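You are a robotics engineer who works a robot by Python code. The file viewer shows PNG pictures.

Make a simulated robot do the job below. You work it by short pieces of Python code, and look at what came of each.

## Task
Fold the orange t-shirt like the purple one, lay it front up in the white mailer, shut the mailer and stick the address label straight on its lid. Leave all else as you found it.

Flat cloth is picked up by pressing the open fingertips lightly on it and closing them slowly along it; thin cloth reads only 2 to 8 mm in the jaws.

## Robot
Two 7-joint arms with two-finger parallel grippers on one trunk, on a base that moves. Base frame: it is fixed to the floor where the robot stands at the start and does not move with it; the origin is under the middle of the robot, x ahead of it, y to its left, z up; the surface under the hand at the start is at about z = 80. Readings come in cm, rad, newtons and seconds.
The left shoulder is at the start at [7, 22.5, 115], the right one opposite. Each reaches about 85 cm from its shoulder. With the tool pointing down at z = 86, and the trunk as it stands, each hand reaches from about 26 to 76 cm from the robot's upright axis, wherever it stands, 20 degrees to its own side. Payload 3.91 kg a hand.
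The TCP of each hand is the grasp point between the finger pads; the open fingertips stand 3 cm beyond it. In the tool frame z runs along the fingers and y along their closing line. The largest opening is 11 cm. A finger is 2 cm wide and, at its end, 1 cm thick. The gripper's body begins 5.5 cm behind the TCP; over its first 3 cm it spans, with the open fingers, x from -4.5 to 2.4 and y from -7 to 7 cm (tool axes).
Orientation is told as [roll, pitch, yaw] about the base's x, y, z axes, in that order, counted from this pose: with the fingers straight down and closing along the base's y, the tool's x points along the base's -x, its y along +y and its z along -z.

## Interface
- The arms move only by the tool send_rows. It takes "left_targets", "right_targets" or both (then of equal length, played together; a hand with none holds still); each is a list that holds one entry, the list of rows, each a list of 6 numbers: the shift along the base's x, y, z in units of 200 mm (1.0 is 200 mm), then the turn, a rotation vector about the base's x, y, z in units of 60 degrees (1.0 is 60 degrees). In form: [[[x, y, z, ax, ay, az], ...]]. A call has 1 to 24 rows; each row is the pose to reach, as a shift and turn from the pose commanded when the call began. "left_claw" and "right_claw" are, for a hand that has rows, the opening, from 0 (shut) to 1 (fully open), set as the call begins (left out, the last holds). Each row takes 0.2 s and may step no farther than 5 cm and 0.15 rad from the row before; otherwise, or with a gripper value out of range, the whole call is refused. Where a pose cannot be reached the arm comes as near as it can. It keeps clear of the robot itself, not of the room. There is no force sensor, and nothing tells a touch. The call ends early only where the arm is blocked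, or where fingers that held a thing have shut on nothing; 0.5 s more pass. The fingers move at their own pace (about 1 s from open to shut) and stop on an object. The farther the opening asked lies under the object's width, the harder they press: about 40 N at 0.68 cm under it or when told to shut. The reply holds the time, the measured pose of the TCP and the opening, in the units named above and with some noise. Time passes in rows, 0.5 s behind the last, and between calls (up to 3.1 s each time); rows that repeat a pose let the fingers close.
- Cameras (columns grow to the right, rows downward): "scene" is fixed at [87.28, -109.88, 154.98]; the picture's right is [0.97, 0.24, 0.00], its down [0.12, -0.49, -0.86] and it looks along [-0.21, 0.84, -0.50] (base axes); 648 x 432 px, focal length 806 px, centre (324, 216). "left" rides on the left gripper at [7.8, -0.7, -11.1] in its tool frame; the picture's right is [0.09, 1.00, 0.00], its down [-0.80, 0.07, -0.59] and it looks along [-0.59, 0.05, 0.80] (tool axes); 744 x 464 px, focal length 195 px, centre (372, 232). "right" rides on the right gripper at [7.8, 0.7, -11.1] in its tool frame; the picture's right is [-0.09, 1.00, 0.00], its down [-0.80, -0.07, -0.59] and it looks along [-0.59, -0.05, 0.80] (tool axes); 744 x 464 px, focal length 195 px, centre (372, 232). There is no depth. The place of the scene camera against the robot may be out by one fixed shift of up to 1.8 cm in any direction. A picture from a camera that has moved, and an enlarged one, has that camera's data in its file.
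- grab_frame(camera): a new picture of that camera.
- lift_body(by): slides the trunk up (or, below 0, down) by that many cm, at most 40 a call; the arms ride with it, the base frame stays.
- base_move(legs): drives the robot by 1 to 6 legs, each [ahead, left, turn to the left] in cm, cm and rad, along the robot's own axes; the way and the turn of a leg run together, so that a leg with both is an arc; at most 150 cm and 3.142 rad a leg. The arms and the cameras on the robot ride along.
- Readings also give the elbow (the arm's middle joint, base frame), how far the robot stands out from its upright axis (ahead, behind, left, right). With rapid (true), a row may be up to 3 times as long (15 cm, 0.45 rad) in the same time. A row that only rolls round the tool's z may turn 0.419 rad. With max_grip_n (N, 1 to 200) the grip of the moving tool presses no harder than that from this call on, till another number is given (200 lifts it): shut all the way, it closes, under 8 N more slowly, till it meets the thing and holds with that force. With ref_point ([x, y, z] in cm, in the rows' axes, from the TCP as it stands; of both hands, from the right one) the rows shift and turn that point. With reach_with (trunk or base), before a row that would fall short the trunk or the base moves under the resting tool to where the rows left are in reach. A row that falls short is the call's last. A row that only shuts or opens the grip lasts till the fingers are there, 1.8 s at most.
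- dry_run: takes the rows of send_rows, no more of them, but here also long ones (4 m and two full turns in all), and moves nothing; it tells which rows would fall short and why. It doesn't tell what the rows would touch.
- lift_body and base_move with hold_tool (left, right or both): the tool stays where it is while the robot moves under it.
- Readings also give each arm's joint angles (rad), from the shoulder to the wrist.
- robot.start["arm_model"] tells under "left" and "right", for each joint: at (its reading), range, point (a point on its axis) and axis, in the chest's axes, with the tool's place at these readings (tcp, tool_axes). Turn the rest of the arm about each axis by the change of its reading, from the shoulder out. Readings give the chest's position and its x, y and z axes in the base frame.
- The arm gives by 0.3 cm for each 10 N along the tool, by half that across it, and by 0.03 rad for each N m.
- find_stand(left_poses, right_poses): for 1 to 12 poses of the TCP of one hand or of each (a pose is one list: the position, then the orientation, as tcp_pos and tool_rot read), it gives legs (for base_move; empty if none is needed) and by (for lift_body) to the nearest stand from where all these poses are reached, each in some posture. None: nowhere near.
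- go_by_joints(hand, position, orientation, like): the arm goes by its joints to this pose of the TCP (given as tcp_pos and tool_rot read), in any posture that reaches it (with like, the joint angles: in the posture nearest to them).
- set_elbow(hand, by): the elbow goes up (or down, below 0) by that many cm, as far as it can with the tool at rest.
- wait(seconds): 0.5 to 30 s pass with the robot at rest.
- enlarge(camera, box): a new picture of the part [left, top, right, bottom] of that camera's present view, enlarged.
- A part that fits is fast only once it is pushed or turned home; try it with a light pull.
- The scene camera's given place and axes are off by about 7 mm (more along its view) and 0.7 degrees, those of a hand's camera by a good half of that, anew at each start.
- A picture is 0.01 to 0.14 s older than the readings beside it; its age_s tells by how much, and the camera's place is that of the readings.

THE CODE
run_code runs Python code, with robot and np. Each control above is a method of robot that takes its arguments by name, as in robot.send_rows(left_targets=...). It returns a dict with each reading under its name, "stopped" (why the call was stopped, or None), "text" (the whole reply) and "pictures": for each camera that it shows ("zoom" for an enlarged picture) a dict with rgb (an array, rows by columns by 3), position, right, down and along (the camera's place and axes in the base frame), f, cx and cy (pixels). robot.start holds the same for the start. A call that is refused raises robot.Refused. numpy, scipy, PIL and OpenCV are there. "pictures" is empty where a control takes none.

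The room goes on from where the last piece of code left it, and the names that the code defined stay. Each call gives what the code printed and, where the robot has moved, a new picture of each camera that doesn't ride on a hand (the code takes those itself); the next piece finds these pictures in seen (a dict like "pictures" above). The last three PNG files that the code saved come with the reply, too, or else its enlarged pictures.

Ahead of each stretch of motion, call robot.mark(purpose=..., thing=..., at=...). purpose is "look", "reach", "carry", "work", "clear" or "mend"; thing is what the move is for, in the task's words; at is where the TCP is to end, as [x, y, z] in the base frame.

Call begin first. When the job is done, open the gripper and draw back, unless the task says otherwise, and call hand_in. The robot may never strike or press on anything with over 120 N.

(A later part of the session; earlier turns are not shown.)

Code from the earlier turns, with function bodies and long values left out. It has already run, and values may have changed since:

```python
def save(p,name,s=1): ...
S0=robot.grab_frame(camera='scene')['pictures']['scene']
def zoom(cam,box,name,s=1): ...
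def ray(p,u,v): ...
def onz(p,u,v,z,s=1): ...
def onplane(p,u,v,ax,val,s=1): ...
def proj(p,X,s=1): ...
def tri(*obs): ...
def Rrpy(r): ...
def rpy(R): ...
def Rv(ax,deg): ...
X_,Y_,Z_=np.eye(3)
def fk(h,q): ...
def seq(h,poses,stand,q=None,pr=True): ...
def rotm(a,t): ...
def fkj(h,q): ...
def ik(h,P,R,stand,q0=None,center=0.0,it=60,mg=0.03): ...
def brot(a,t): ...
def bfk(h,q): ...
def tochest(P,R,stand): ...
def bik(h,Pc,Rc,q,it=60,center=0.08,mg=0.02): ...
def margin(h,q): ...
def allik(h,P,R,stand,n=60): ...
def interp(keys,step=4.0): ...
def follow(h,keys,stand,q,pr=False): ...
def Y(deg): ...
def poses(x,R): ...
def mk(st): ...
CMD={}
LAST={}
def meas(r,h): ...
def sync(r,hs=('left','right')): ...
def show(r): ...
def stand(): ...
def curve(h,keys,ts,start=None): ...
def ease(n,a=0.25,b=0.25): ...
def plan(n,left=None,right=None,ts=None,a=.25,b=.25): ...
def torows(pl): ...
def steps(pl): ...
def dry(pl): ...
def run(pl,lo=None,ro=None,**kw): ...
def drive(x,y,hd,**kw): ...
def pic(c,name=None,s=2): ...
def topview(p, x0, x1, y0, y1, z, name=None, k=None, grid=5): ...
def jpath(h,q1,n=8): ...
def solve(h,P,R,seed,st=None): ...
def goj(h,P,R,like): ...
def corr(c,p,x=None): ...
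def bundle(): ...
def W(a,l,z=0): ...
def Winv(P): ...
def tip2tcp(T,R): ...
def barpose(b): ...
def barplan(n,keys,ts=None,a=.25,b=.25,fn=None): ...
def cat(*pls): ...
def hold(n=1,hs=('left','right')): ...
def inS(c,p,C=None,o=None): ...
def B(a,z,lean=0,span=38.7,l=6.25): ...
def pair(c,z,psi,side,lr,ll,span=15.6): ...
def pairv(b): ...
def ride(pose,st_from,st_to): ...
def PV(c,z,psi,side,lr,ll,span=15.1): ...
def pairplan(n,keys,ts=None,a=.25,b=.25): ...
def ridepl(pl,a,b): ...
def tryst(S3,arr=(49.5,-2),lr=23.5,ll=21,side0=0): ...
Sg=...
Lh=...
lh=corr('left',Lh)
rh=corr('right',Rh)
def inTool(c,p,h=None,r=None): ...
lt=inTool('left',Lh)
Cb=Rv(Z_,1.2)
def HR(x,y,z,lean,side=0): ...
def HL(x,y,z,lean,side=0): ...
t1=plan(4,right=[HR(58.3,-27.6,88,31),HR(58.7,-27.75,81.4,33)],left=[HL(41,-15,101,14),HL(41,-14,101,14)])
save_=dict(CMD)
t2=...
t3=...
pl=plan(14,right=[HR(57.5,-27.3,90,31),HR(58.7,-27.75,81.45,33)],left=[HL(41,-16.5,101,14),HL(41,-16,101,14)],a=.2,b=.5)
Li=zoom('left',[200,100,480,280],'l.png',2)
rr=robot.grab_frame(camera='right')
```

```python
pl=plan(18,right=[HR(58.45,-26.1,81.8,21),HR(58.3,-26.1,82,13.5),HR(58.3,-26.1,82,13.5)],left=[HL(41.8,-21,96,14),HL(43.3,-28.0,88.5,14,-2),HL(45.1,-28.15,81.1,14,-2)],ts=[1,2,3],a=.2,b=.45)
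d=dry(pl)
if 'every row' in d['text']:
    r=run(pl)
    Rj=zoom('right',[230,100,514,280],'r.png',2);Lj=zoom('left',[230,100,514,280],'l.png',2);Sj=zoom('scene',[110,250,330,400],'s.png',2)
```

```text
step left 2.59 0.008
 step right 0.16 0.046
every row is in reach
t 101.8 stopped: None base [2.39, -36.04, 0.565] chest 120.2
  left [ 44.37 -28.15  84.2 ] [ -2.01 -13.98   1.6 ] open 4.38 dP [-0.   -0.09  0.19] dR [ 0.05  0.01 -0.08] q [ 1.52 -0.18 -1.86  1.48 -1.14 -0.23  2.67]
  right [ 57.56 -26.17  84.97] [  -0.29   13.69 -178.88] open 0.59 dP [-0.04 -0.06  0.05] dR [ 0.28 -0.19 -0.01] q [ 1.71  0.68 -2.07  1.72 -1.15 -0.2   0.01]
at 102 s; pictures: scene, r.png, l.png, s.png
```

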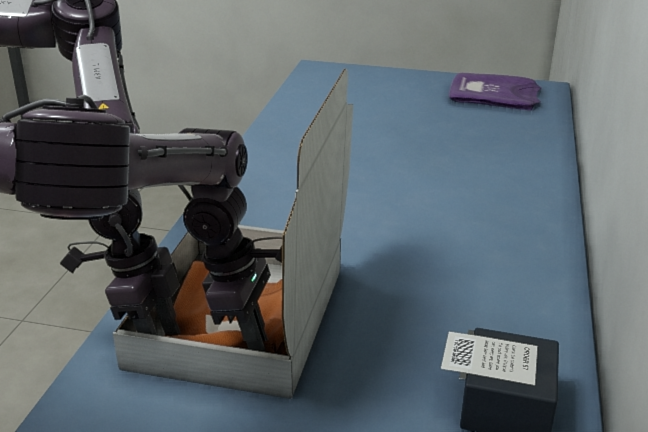

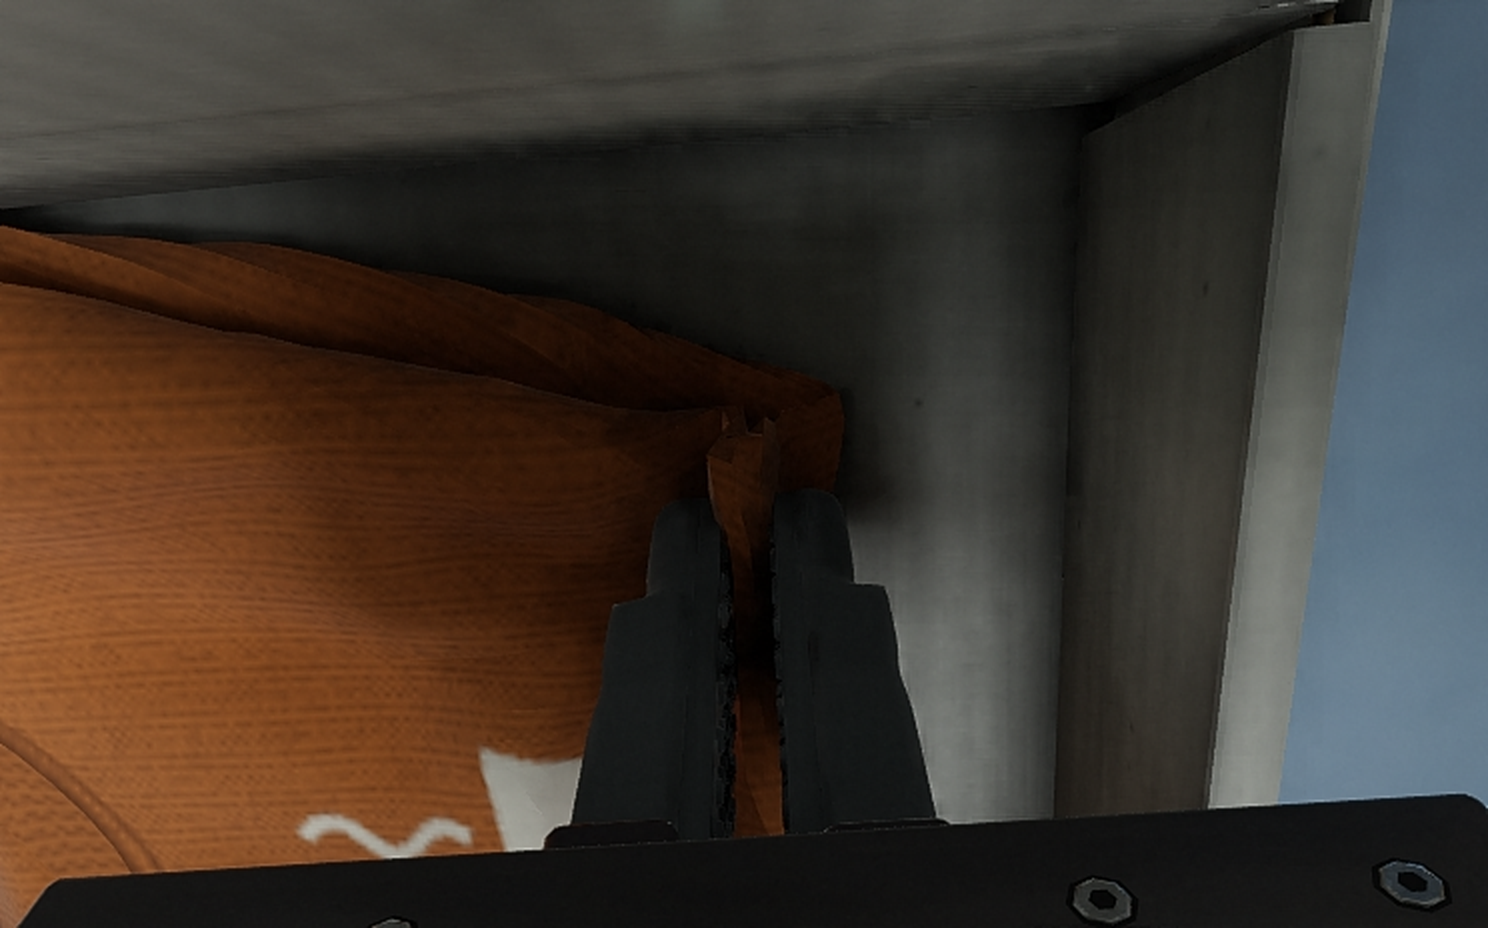

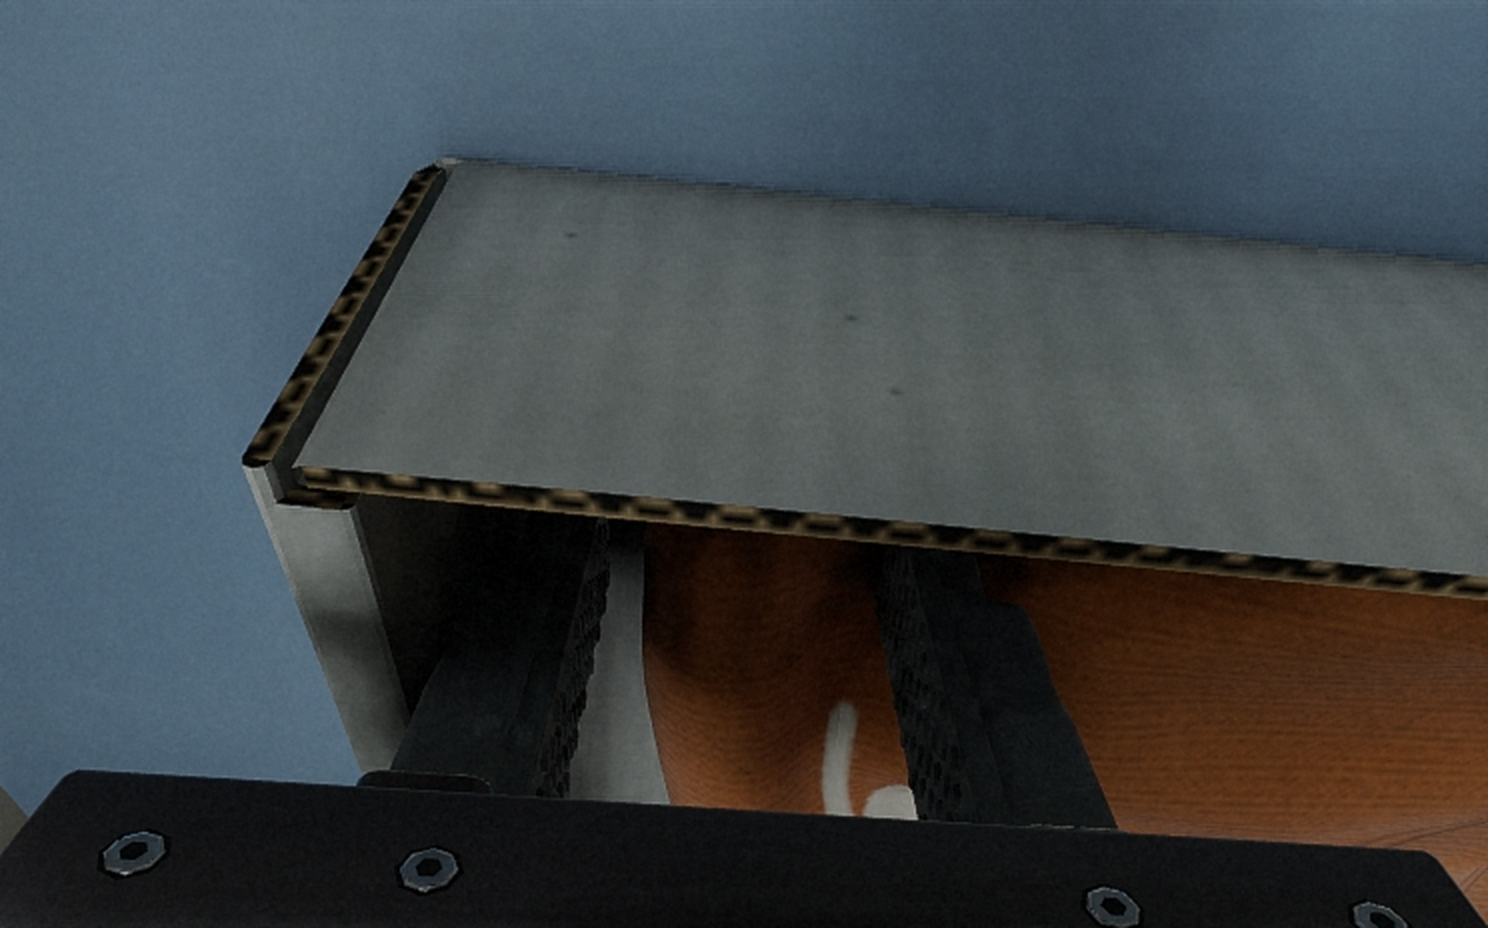

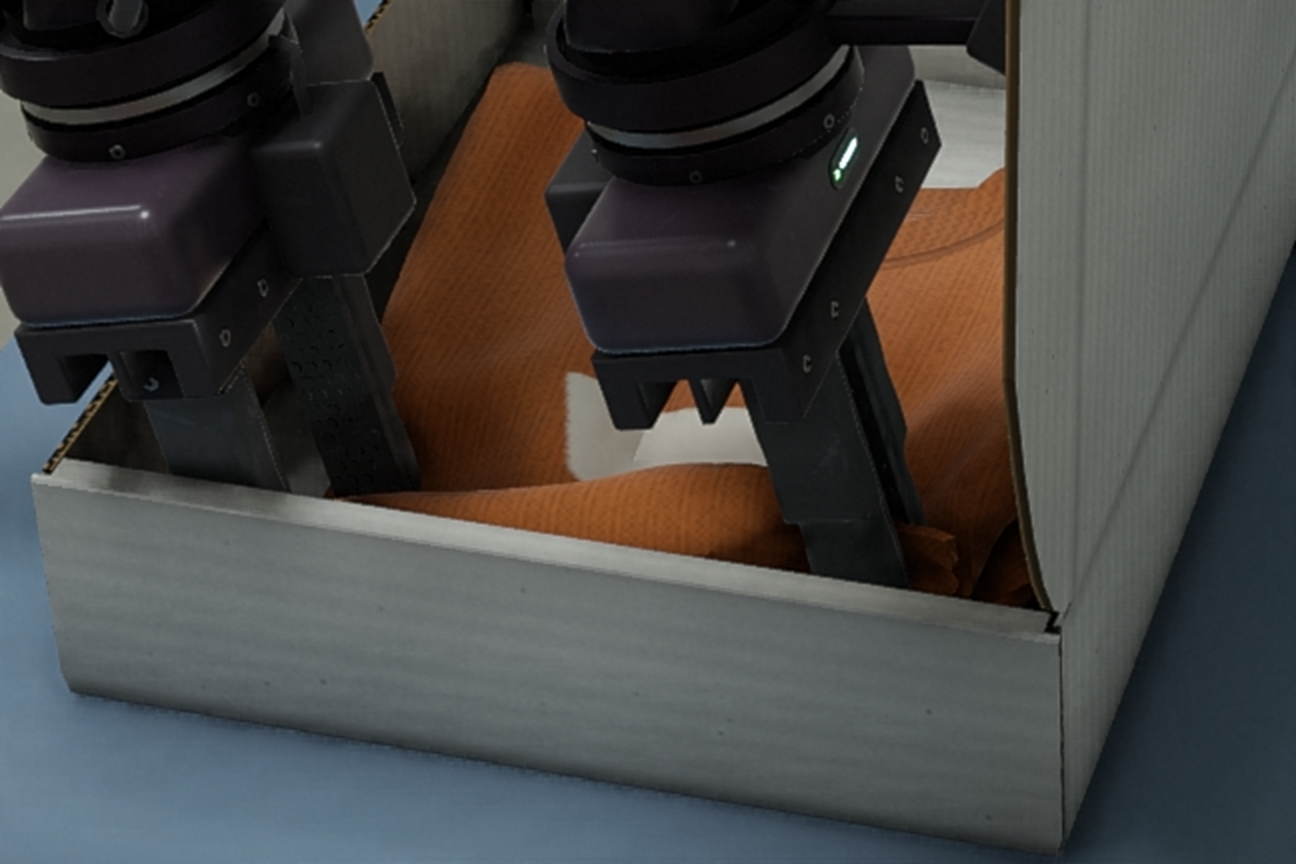

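```python
li=corr('left',Li);sj=corr('scene',Sj)
for z in (82,83): print(z,[onz(li,u,v,z,2) for u,v in((447,128),(470,125),(540,124),(600,130),(650,150),(510,100),(650,98))])
for z in (82,83): print(z,[onz(sj,u,v,z,2) for u,v in((385,330),(398,290),(330,494),(495,70))])
print(proj(sj,(44.1,-25.9,81.1),2),proj(sj,(46.1,-25.9,81.5),2))
s=pic('scene');print('lid top',onplane(corr('scene',s),345.5,69,1,-5.5),onplane(corr('scene',S0),339.5,68.5,1,-5.5))
```

```text
82 [array([ 43.65, -29.8 ,  82.  ]), array([ 43.5, -29.1,  82. ]), array([ 43.26, -27.04,  82.  ]), array([ 43.26, -25.31,  82.  ]), array([ 43.68, -23.9 ,  82.  ]), array([ 42.68, -27.78,  82.  ]), array([ 42.22, -23.75,  82.  ])]
83 [array([ 43.21, -29.39,  83.  ]), array([ 43.06, -28.71,  83.  ]), array([ 42.83, -26.72,  83.  ]), array([ 42.83, -25.04,  83.  ]), array([ 43.24, -23.68,  83.  ]), array([ 42.27, -27.44,  83.  ]), array([ 41.83, -23.53,  83.  ])]
82 [array([ 42.63, -19.84,  82.  ]), array([ 42.26, -18.13,  82.  ]), array([ 44.01, -26.45,  82.  ]), array([40.75, -7.69, 82.  ])]
83 [array([ 43.25, -21.07,  83.  ]), array([ 42.88, -19.38,  83.  ]), array([ 44.6 , -27.59,  83.  ]), array([41.4 , -9.09, 83.  ])]
[345.71 509.85] [419.66 510.12]
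lid top [ 64.72  -5.5  116.32] [ 63.88  -5.5  116.31]
at 102 s; pictures: none, as the robot has not moved
```

```python
r=run(plan(8,left=[HL(45.1,-26.5,81.1,14,-2)],a=.2,b=.2),lo=0,max_grip_n=25)
print('opening',r['left_opening'])
Lj=zoom('left',[230,100,514,280],'l0.png',2)
def P2(xc,y,z,lr,ll,side=0,span=13.3): return PV((xc,y),z,1.2,side,lr,ll,span)
if 0.4<r['left_opening']<1.3:
    ks=[P2(51.4,-25.3,84.5,13.5,15),P2(51.0,-19,92,13.5,19),P2(50.7,-11.5,99.8,13.5,21),P2(50.6,-8.8,103,13.5,21)]
    pl=plan(20,left=[pairv(k)['left'] for k in ks],right=[pairv(k)['right'] for k in ks],a=.2,b=.3);d=dry(pl)
    if 'every row' in d['text']:
        r=run(pl)
        Rk=zoom('right',[280,120,464,240],'r.png',2);Lk=zoom('left',[230,30,514,260],'l.png',2);Sk=zoom('scene',[130,100,350,330],'s.png',2)
```

```text
t 104.1 stopped: None base [2.39, -36.04, 0.565] chest 120.21
  left [ 44.35 -26.53  84.17] [ -2.18 -13.92   1.78] open 0.8 dP [-0.02 -0.12  0.16] dR [-0.11  0.06  0.05] q [ 1.53 -0.13 -1.86  1.5  -1.13 -0.23  2.64]
  right [ 57.58 -26.16  84.99] [  -0.29   13.81 -178.99] open 0.59 dP [-0.02 -0.05  0.07] dR [ 0.28 -0.3  -0.12] q [ 1.71  0.68 -2.07  1.72 -1.15 -0.2   0.01]
opening 0.8
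 step left 1.79 0.016
 step right 1.85 0.0
every row is in reach
t 109.3 stopped: None base [2.39, -36.03, 0.565] chest 120.46
  left [ 42.9   -9.03 105.81] [  0.11 -20.91   1.09] open 0.73 dP [ 0.02 -0.07  0.01] dR [ 0.11  0.09 -0.07] q [ 2.01  0.43 -1.72  1.88 -1.26  0.09  2.51]
  right [ 56.43  -8.69 105.96] [  -0.17   13.69 -178.88] open 0.59 dP [-0.12 -0.01  0.04] dR [ 0.17 -0.19 -0.04] q [ 2.15  0.07 -2.16  1.24 -1.27  0.47  0.09]
at 110 s; pictures: scene, r.png, l.png, s.png
```

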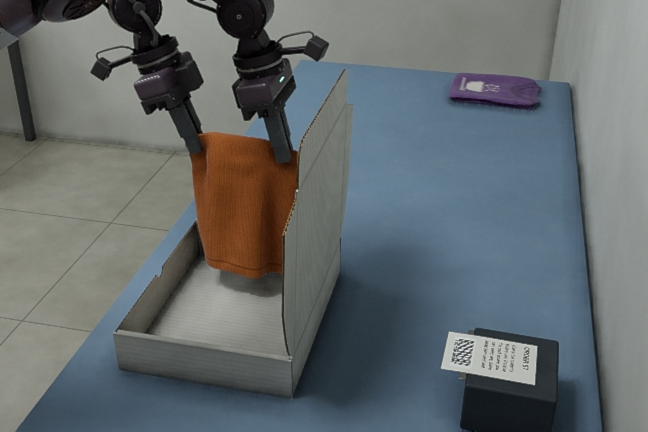

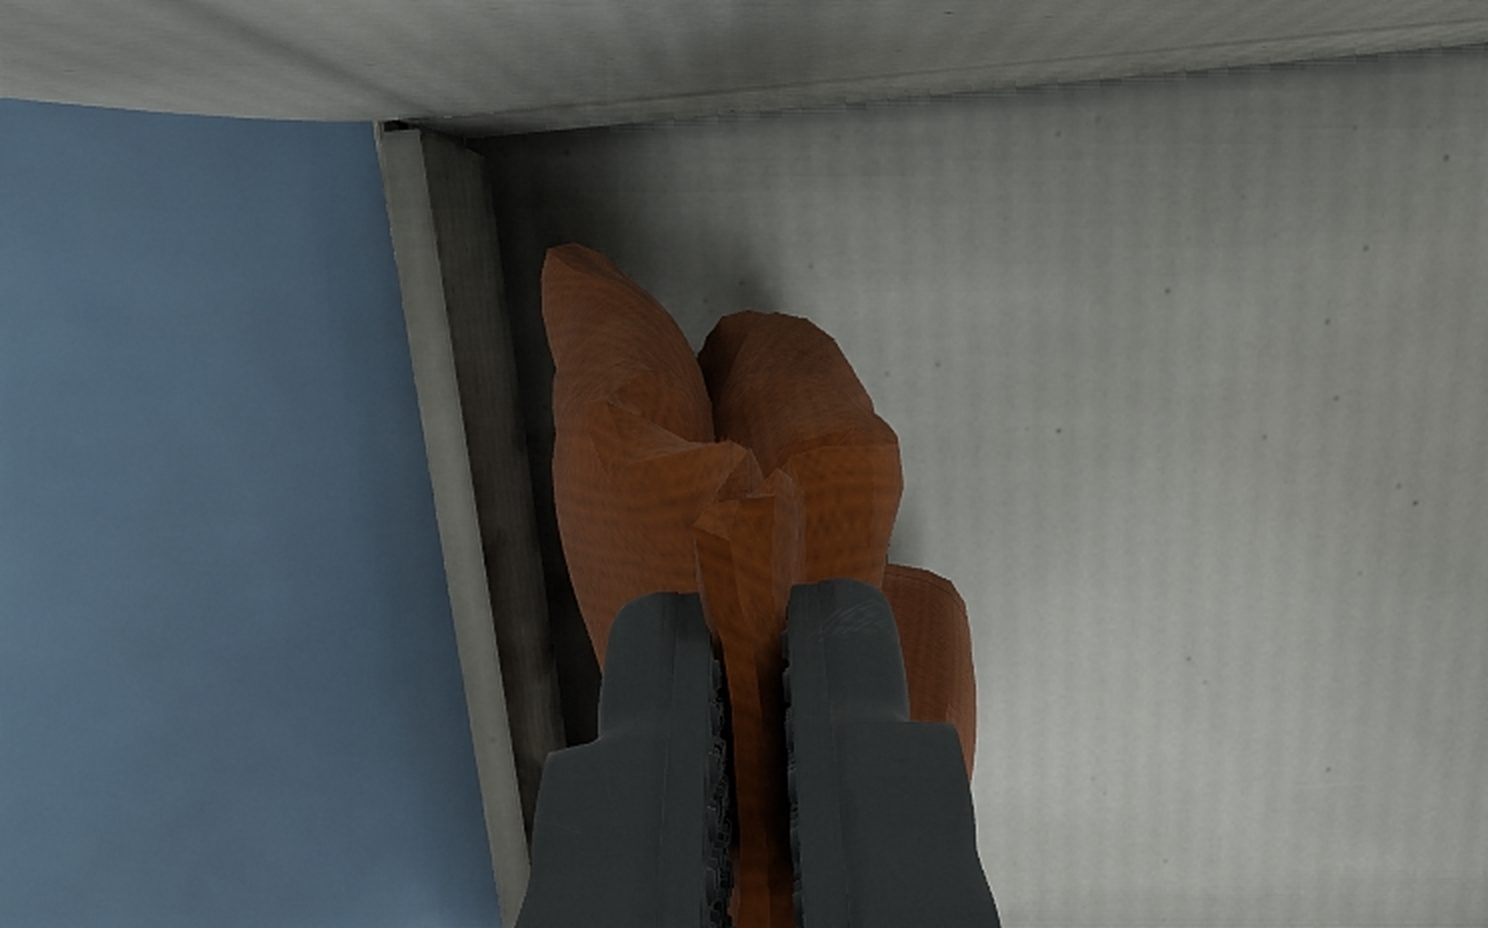

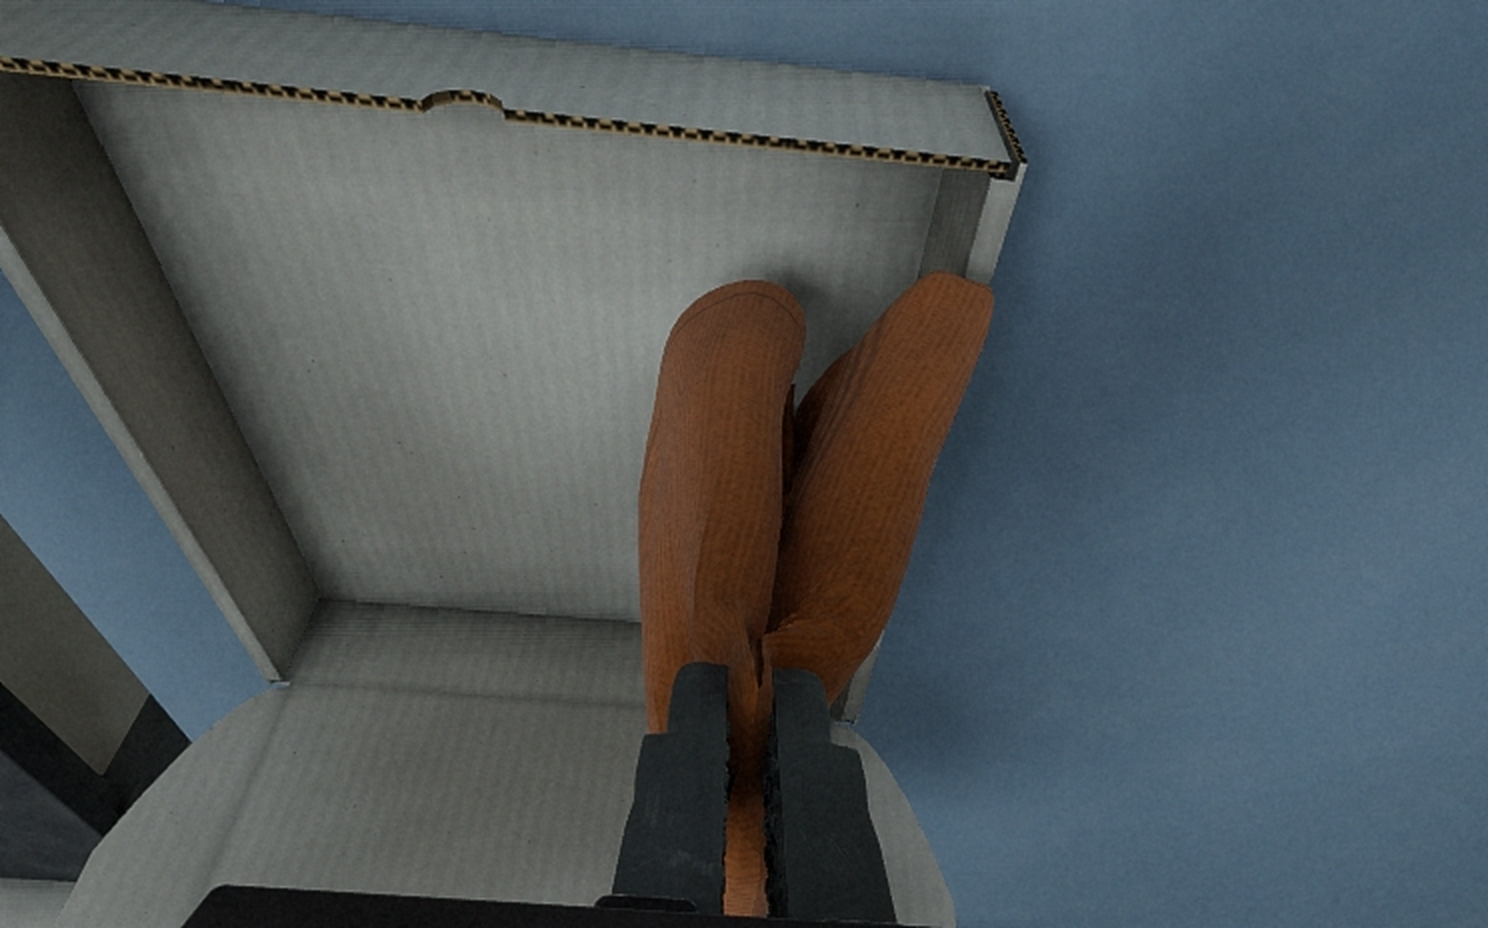

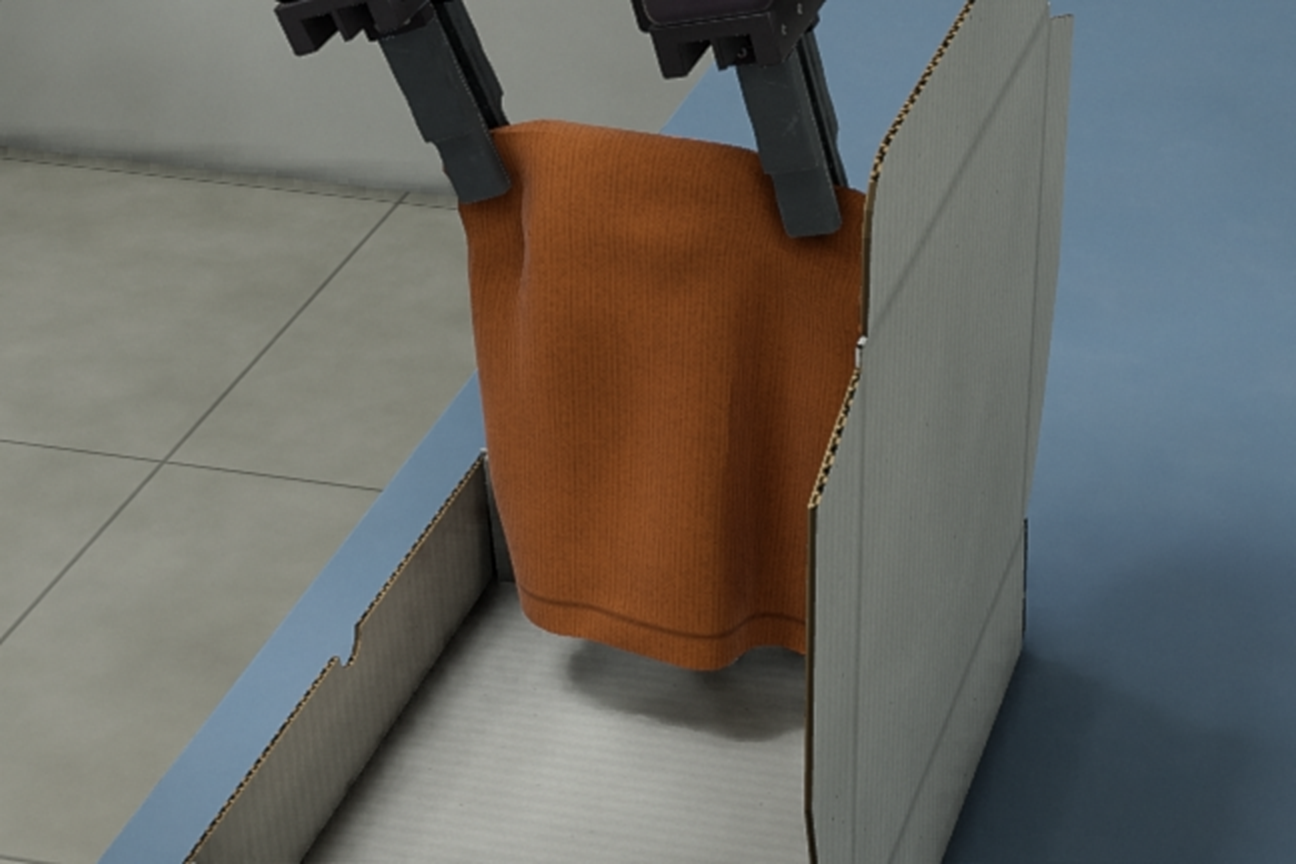

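```python
rk=corr('right',Rk);lk=corr('left',Lk);sk=corr('scene',Sk)
for z in (84,86):
    print(z,'far',[onz(rk,u,v,z,2) for u,v in((570,244),(750,311),(840,345),(965,605),(700,360))])
    print(z,'near',[onz(lk,u,v,z,2) for u,v in((750,281),(670,330),(805,320),(940,272),(993,292))])
print('hem near',tri((lk,715,289,2),(sk,525,612,2)))
print('hem bulge',tri((rk,960,595,2),(sk,722,668,2)))
print('far top',[onz(rk,u,v,z,2) for u,v,z in((730,500,104.5),(800,447,102.3))])
```

```text
84 far [array([61.39, -4.8 , 84.  ]), array([59.83, -8.54, 84.  ]), array([ 59.02, -10.45,  84.  ]), array([ 53.14, -13.14,  84.  ]), array([58.89, -7.39, 84.  ])]
84 near [array([44.21, -9.37, 84.  ]), array([ 46.09, -12.06,  84.  ]), array([45.24, -7.31, 84.  ]), array([43.27, -3.05, 84.  ]), array([43.67, -1.08, 84.  ])]
86 far [array([61.4 , -5.06, 86.  ]), array([59.92, -8.58, 86.  ]), array([ 59.16, -10.39,  86.  ]), array([ 53.62, -12.91,  86.  ]), array([59.04, -7.5 , 86.  ])]
86 near [array([43.36, -9.41, 86.  ]), array([ 45.1 , -11.92,  86.  ]), array([44.31, -7.49, 86.  ]), array([42.47, -3.52, 86.  ]), array([42.85, -1.68, 86.  ])]
hem near (array([ 44.42, -10.55,  84.31]), [0.03, 0.03])
hem bulge (array([ 53.68, -12.92,  84.71]), [0.13, 0.13])
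far top [array([ 59.16,  -8.69, 104.5 ]), array([ 59.31,  -9.37, 102.3 ])]
at 110 s; pictures: none, as the robot has not moved
```

```python
k0=P2(50.6,-8.8,103,13.5,21)
ks=[k0,P2(50.7,-12.3,102.6,13.5,21),P2(50.7,-11.5,100.9,13.5,21),P2(50.55,-5.7,100.7,13.5,21)]
pl=pairplan(16,ks,a=.2,b=.3);d=dry(pl)
if 'every row' in d['text']:
    r=run(pl)
    Rk=zoom('right',[280,120,464,240],'r.png',2);Lk=zoom('left',[230,30,514,260],'l.png',2);Sk=zoom('scene',[130,100,350,330],'s.png',2)
```

```text
step right 1.1 0.0
 step left 1.1 0.0
every row is in reach
t 114.5 stopped: None base [2.39, -36.03, 0.565] chest 120.38
  left [ 42.77  -5.84 103.51] [  0.11 -21.03   1.09] open 0.73 dP [-0.06  0.02  0.01] dR [ 0.11 -0.03 -0.07] q [ 1.97  0.51 -1.77  1.88 -1.22  0.05  2.43]
  right [ 56.44  -5.6  103.66] [  -0.17   13.69 -178.88] open 0.59 dP [-0.06 -0.02  0.04] dR [ 0.17 -0.19 -0.04] q [ 2.06 -0.04 -2.18  1.09 -1.26  0.48  0.07]
at 115 s; pictures: scene, r.png, l.png, s.png
```

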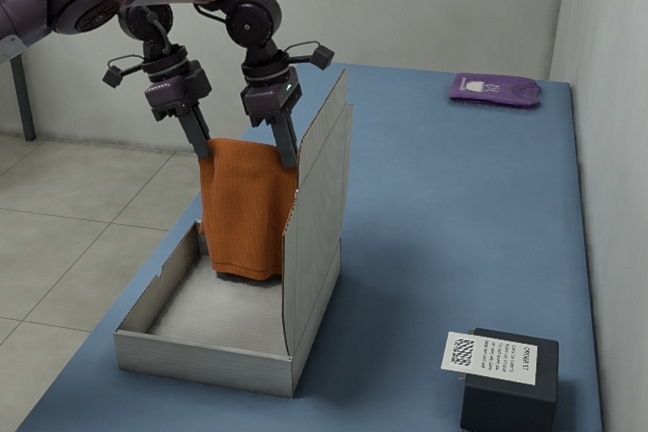

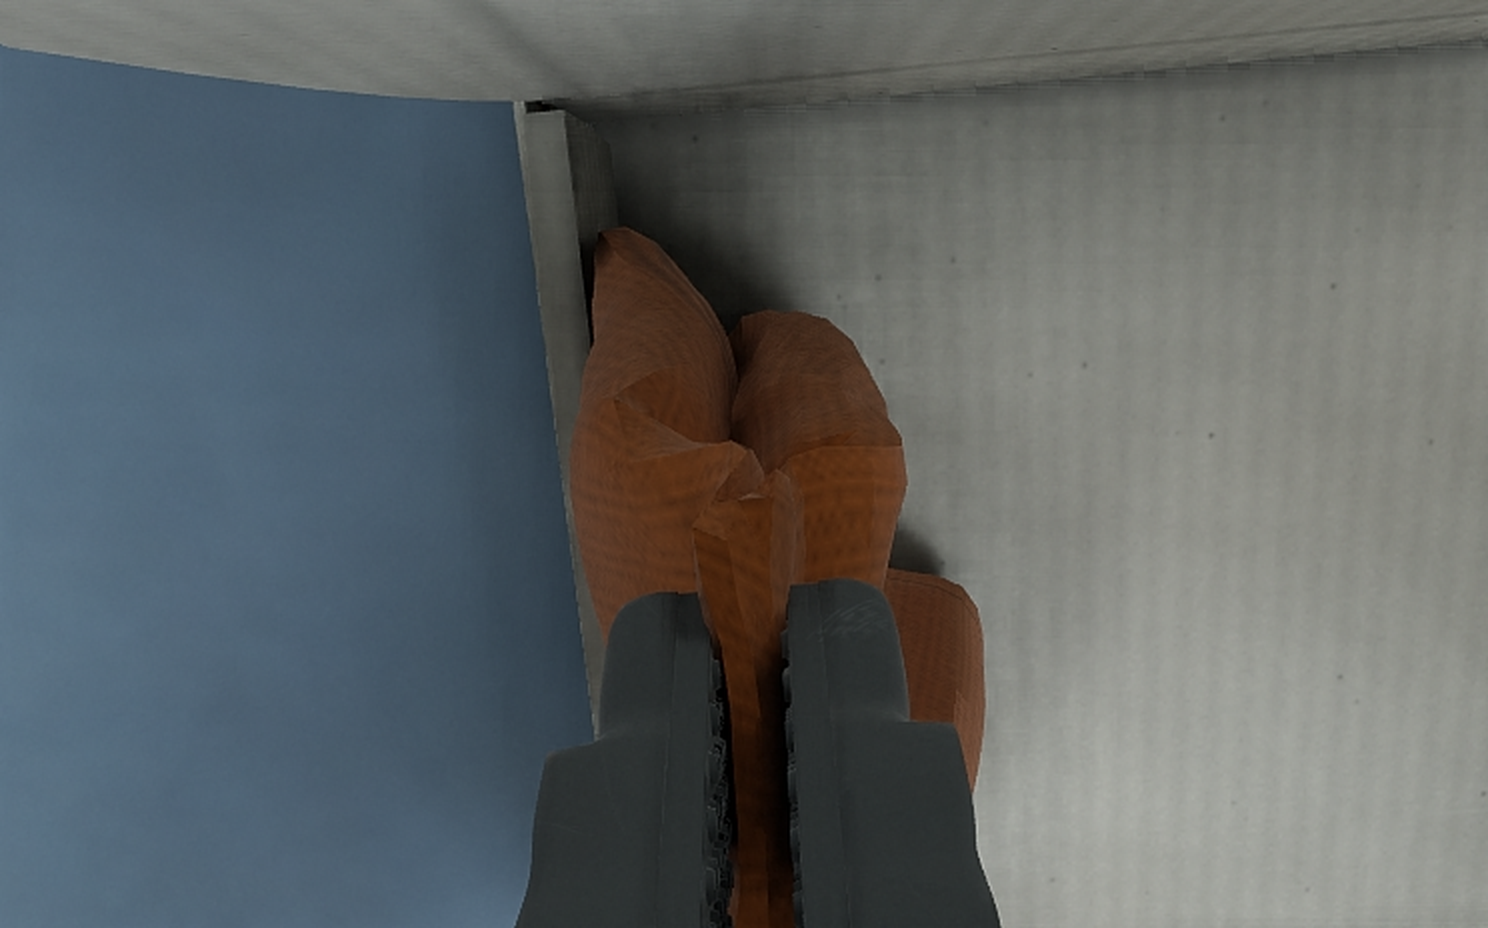

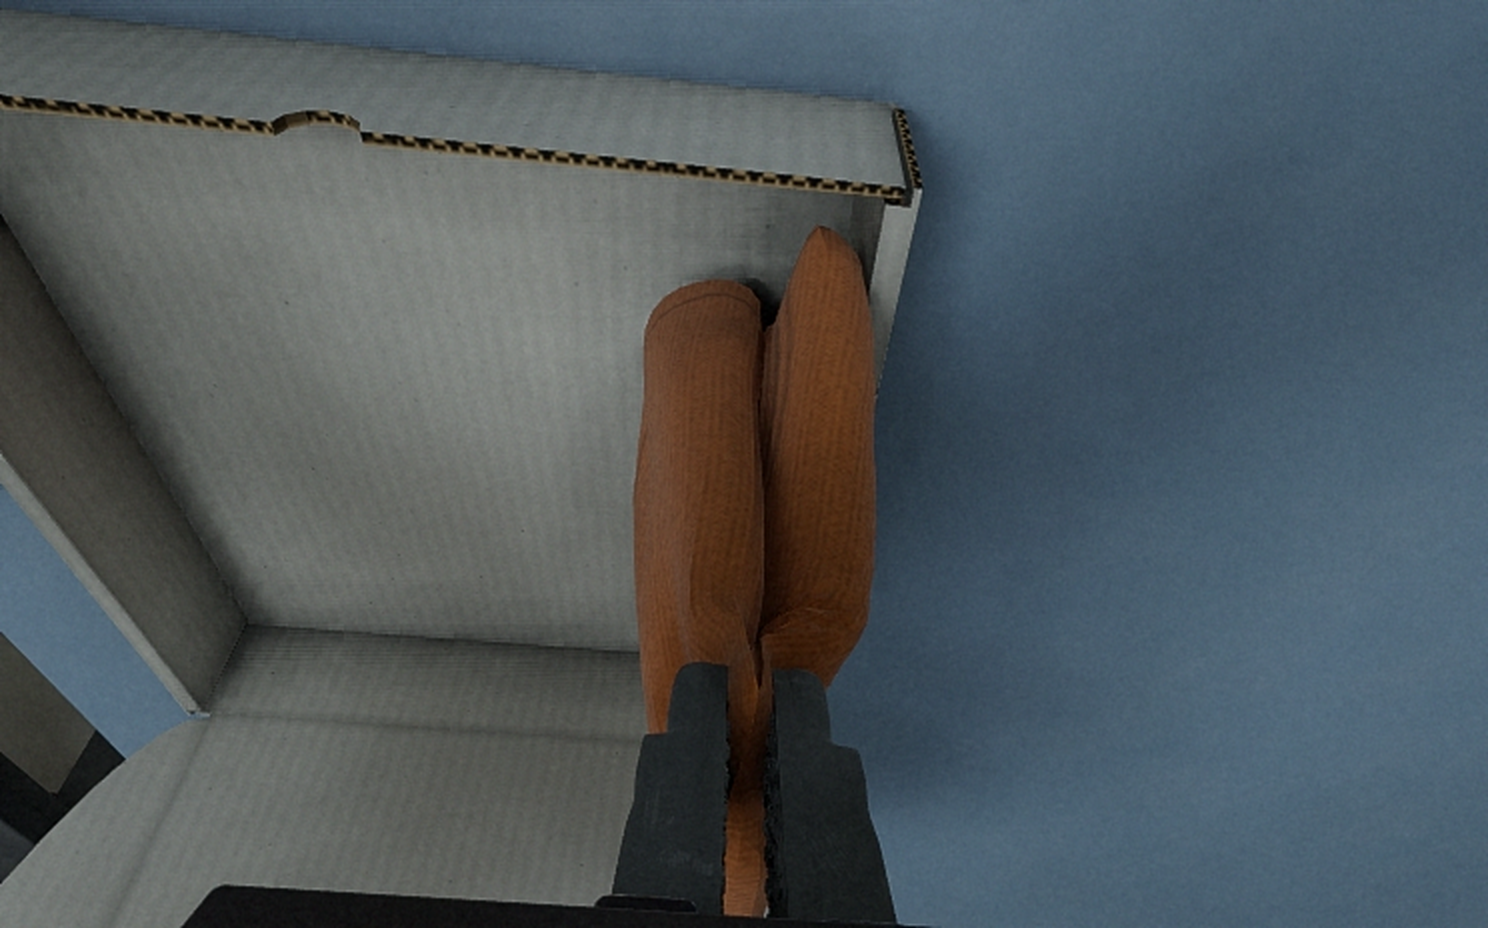

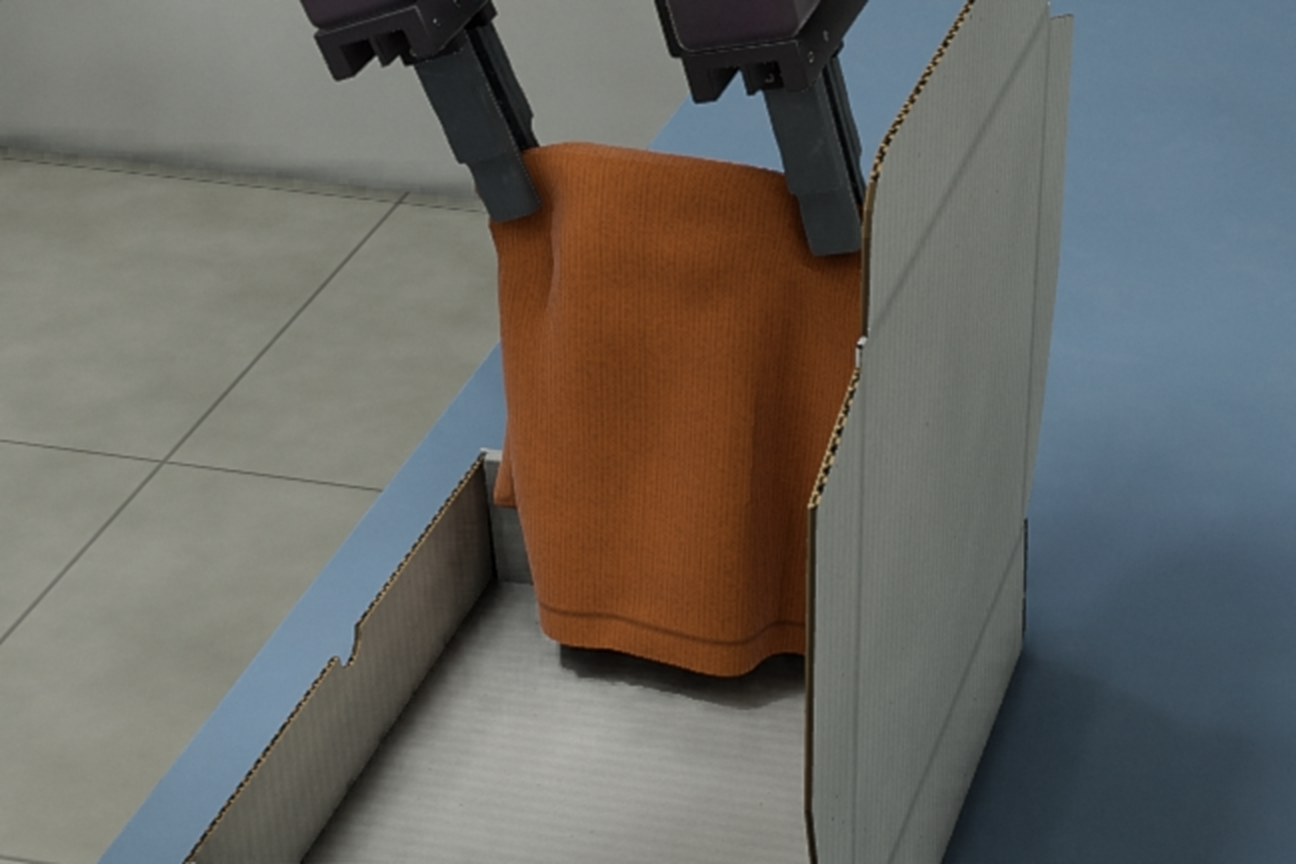

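```python
rk=corr('right',Rk);lk=corr('left',Lk);sk=corr('scene',Sk)
print('near shoulder',tri((lk,822,227,2),(sk,494,501,2)))
print('hem near',tri((lk,700,283,2),(sk,545,633,2)))
print('far',[onz(rk,u,v,84,2) for u,v in((620,227),(770,310))])
```

```text
near shoulder (array([40.76, -4.46, 85.61]), [0.08, 0.08])
hem near (array([44.25, -7.96, 81.61]), [0.12, 0.12])
far [array([61.64, -3.02, 84.  ]), array([59.92, -5.89, 84.  ])]
at 115 s; pictures: none, as the robot has not moved
```

```python
k1=PV((50.65,-5.9),100.8,1.2,0,13.0,32,13.1)
pl=pairplan(7,[ks[-1],k1],a=.3,b=.4);d=dry(pl)
if 'every row' in d['text']:
    r=run(pl)
    Rk=zoom('right',[280,120,464,240],'r.png',2);Lk=zoom('left',[230,10,514,240],'l.png',2);Sk=zoom('scene',[130,100,350,330],'s.png',2)
```

```text
step right 0.04 0.002
 step left 0.08 0.037
every row is in reach
t 117.0 stopped: None base [2.39, -36.03, 0.565] chest 120.38
  left [ 42.49  -6.02 103.34] [  0.23 -31.91   1.09] open 0.73 dP [-0.02  0.05 -0.  ] dR [0.19 0.09 0.01] q [ 1.94  0.62 -1.77  2.04 -1.1  -0.17  2.45]
  right [ 56.52  -5.72 103.79] [   0.     13.12 -178.88] open 0.59 dP [-0.    0.06  0.07] dR [ 0.   -0.12 -0.08] q [ 2.06 -0.04 -2.18  1.08 -1.26  0.49  0.05]
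at 117 s; pictures: scene, r.png, l.png, s.png
```

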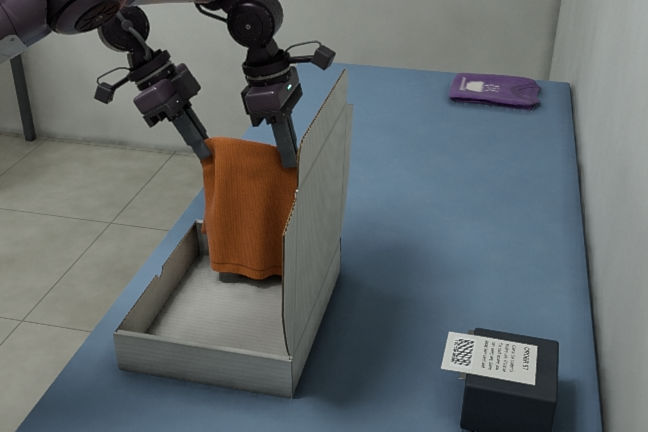

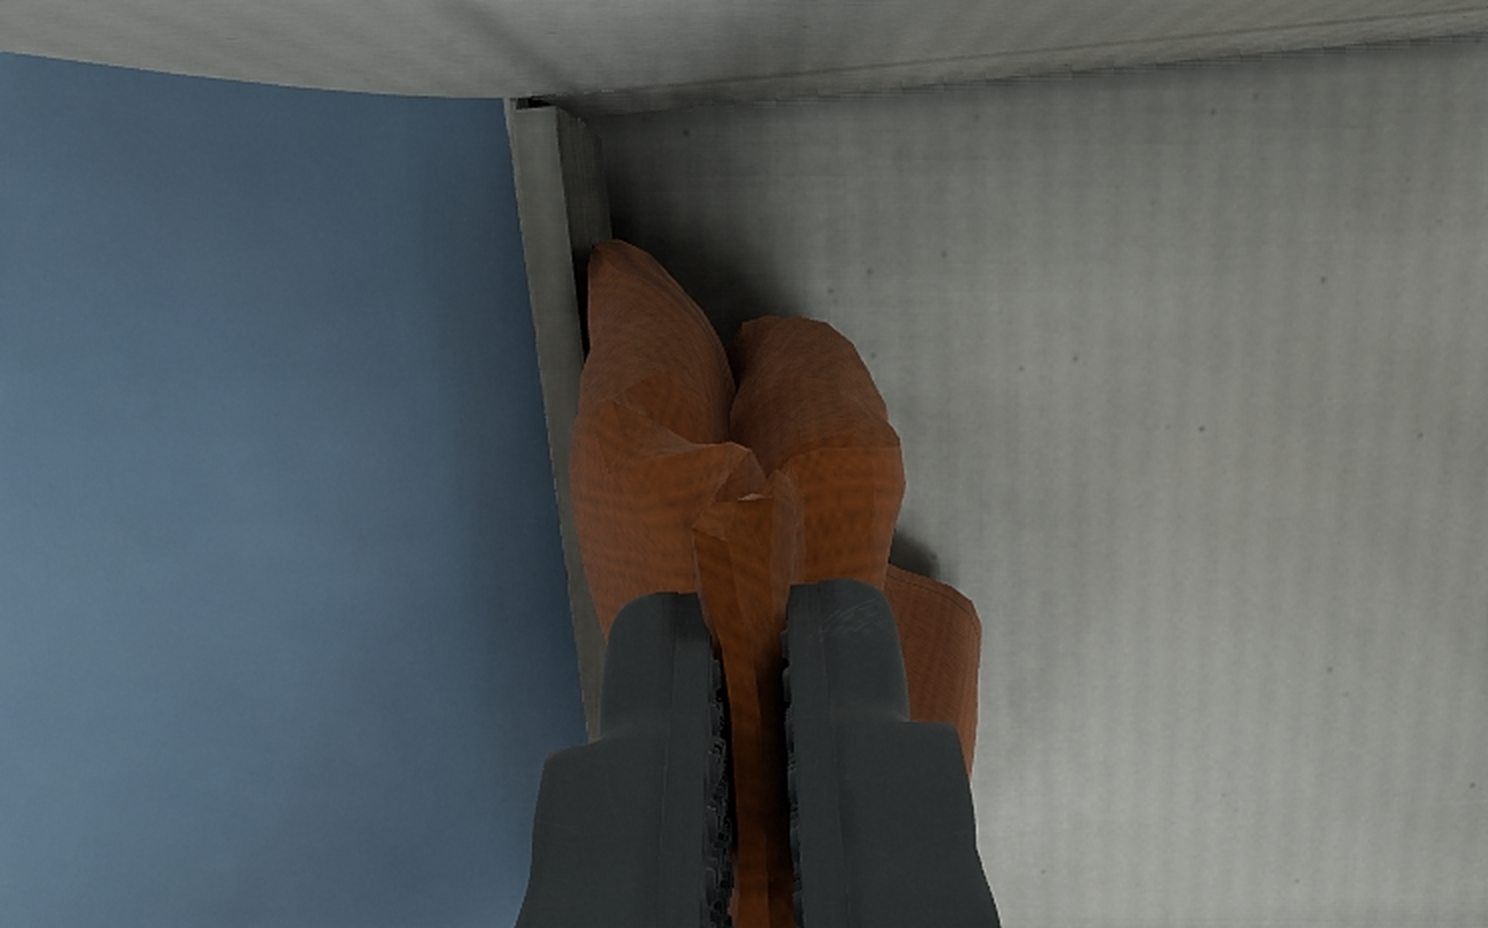

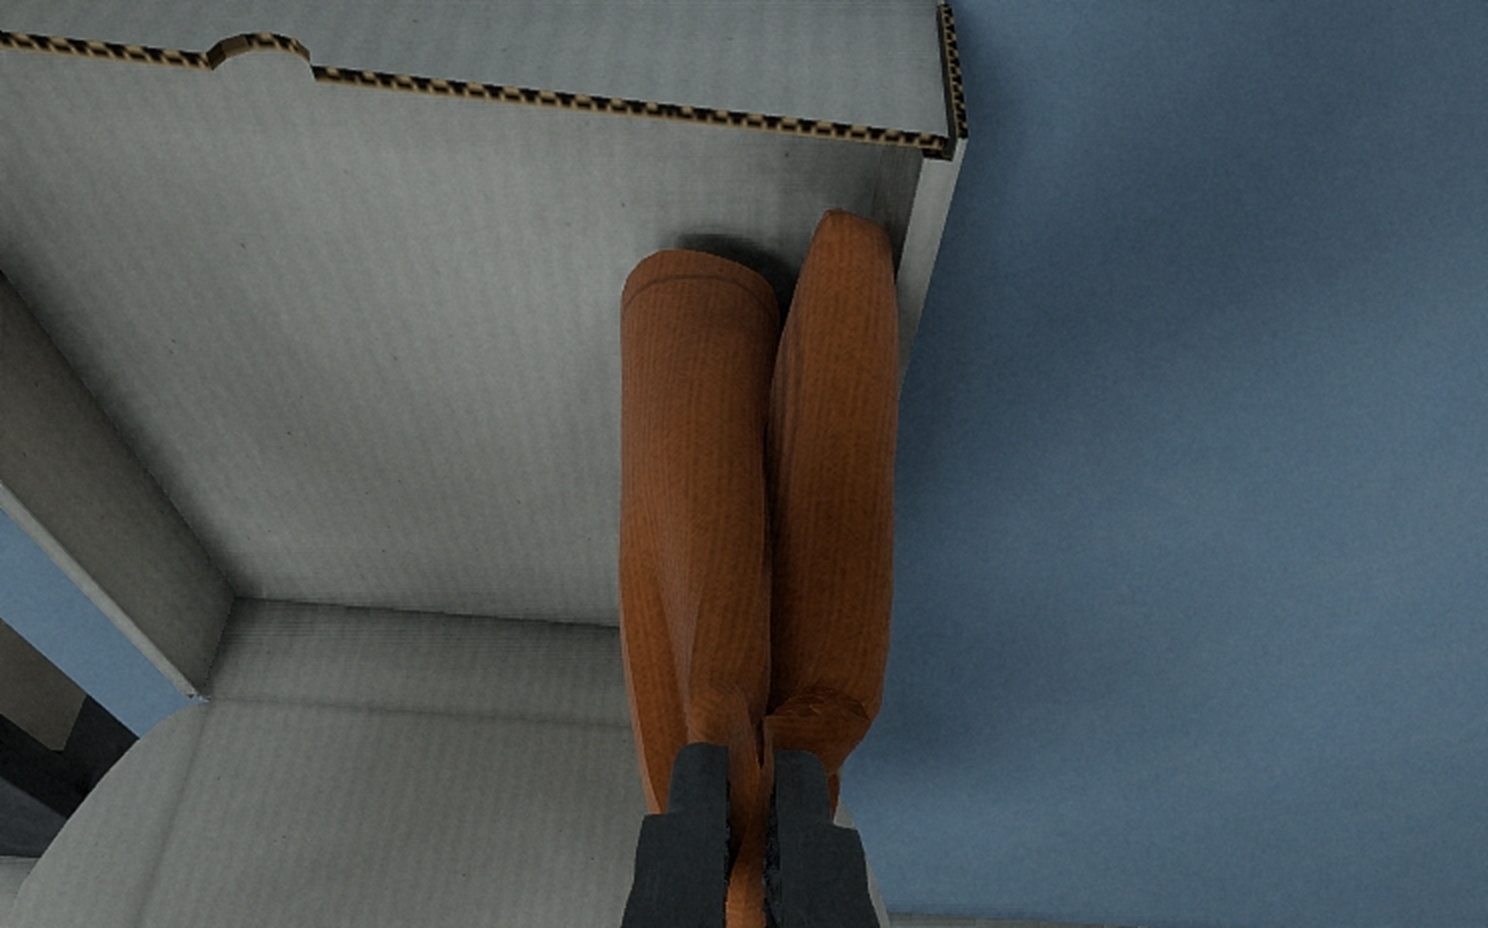

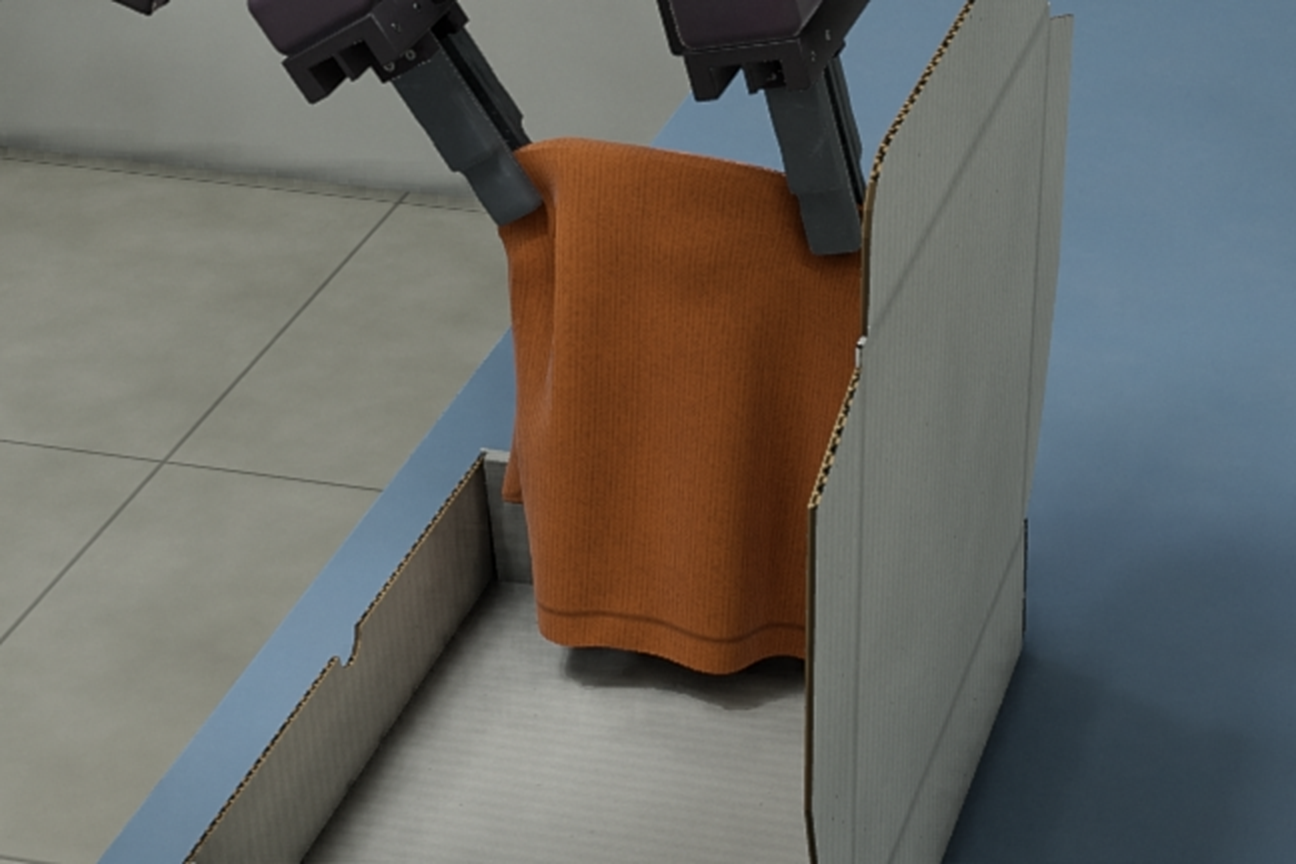

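```python
lay=[k1,PV((51.1,-6.3),99.0,1.2,0,13.3,32,13.1),PV((51.15,-10.4),96.3,1.2,2,13.5,32,13.1),PV((51.3,-18.5),90.0,1.2,6,15,28,13.2),PV((51.5,-26.5),82.3,1.2,11,17,19,13.3)]
pl=pairplan(24,lay,a=.15,b=.25);d=dry(pl)
if 'every row' in d['text']:
    r=run(pl)
    Lg=pic('left','l.png');Rg=zoom('right',[170,140,480,290],'r.png',2);Sg=zoom('scene',[100,190,350,400],'s.png',2)
```

```text
step right 1.54 0.012
 step left 1.54 0.023
every row is in reach
t 122.9 stopped: None base [2.39, -36.03, 0.565] chest 120.54
  left [ 43.93 -27.17  85.09] [ 11.57 -18.79  -2.81] open 0.73 dP [0.04 0.03 0.01] dR [-0.05 -0.15 -0.26] q [ 1.6  -0.31 -1.94  1.48 -1.27 -0.32  2.8 ]
  right [ 57.29 -26.89  85.19] [-11.52  16.79 178.08] open 0.59 dP [0.01 0.04 0.07] dR [ 0.02 -0.11  0.22] q [ 1.74  0.85 -2.14  1.88 -0.92 -0.32 -0.04]
at 123 s; pictures: scene, l.png, r.png, s.png
```

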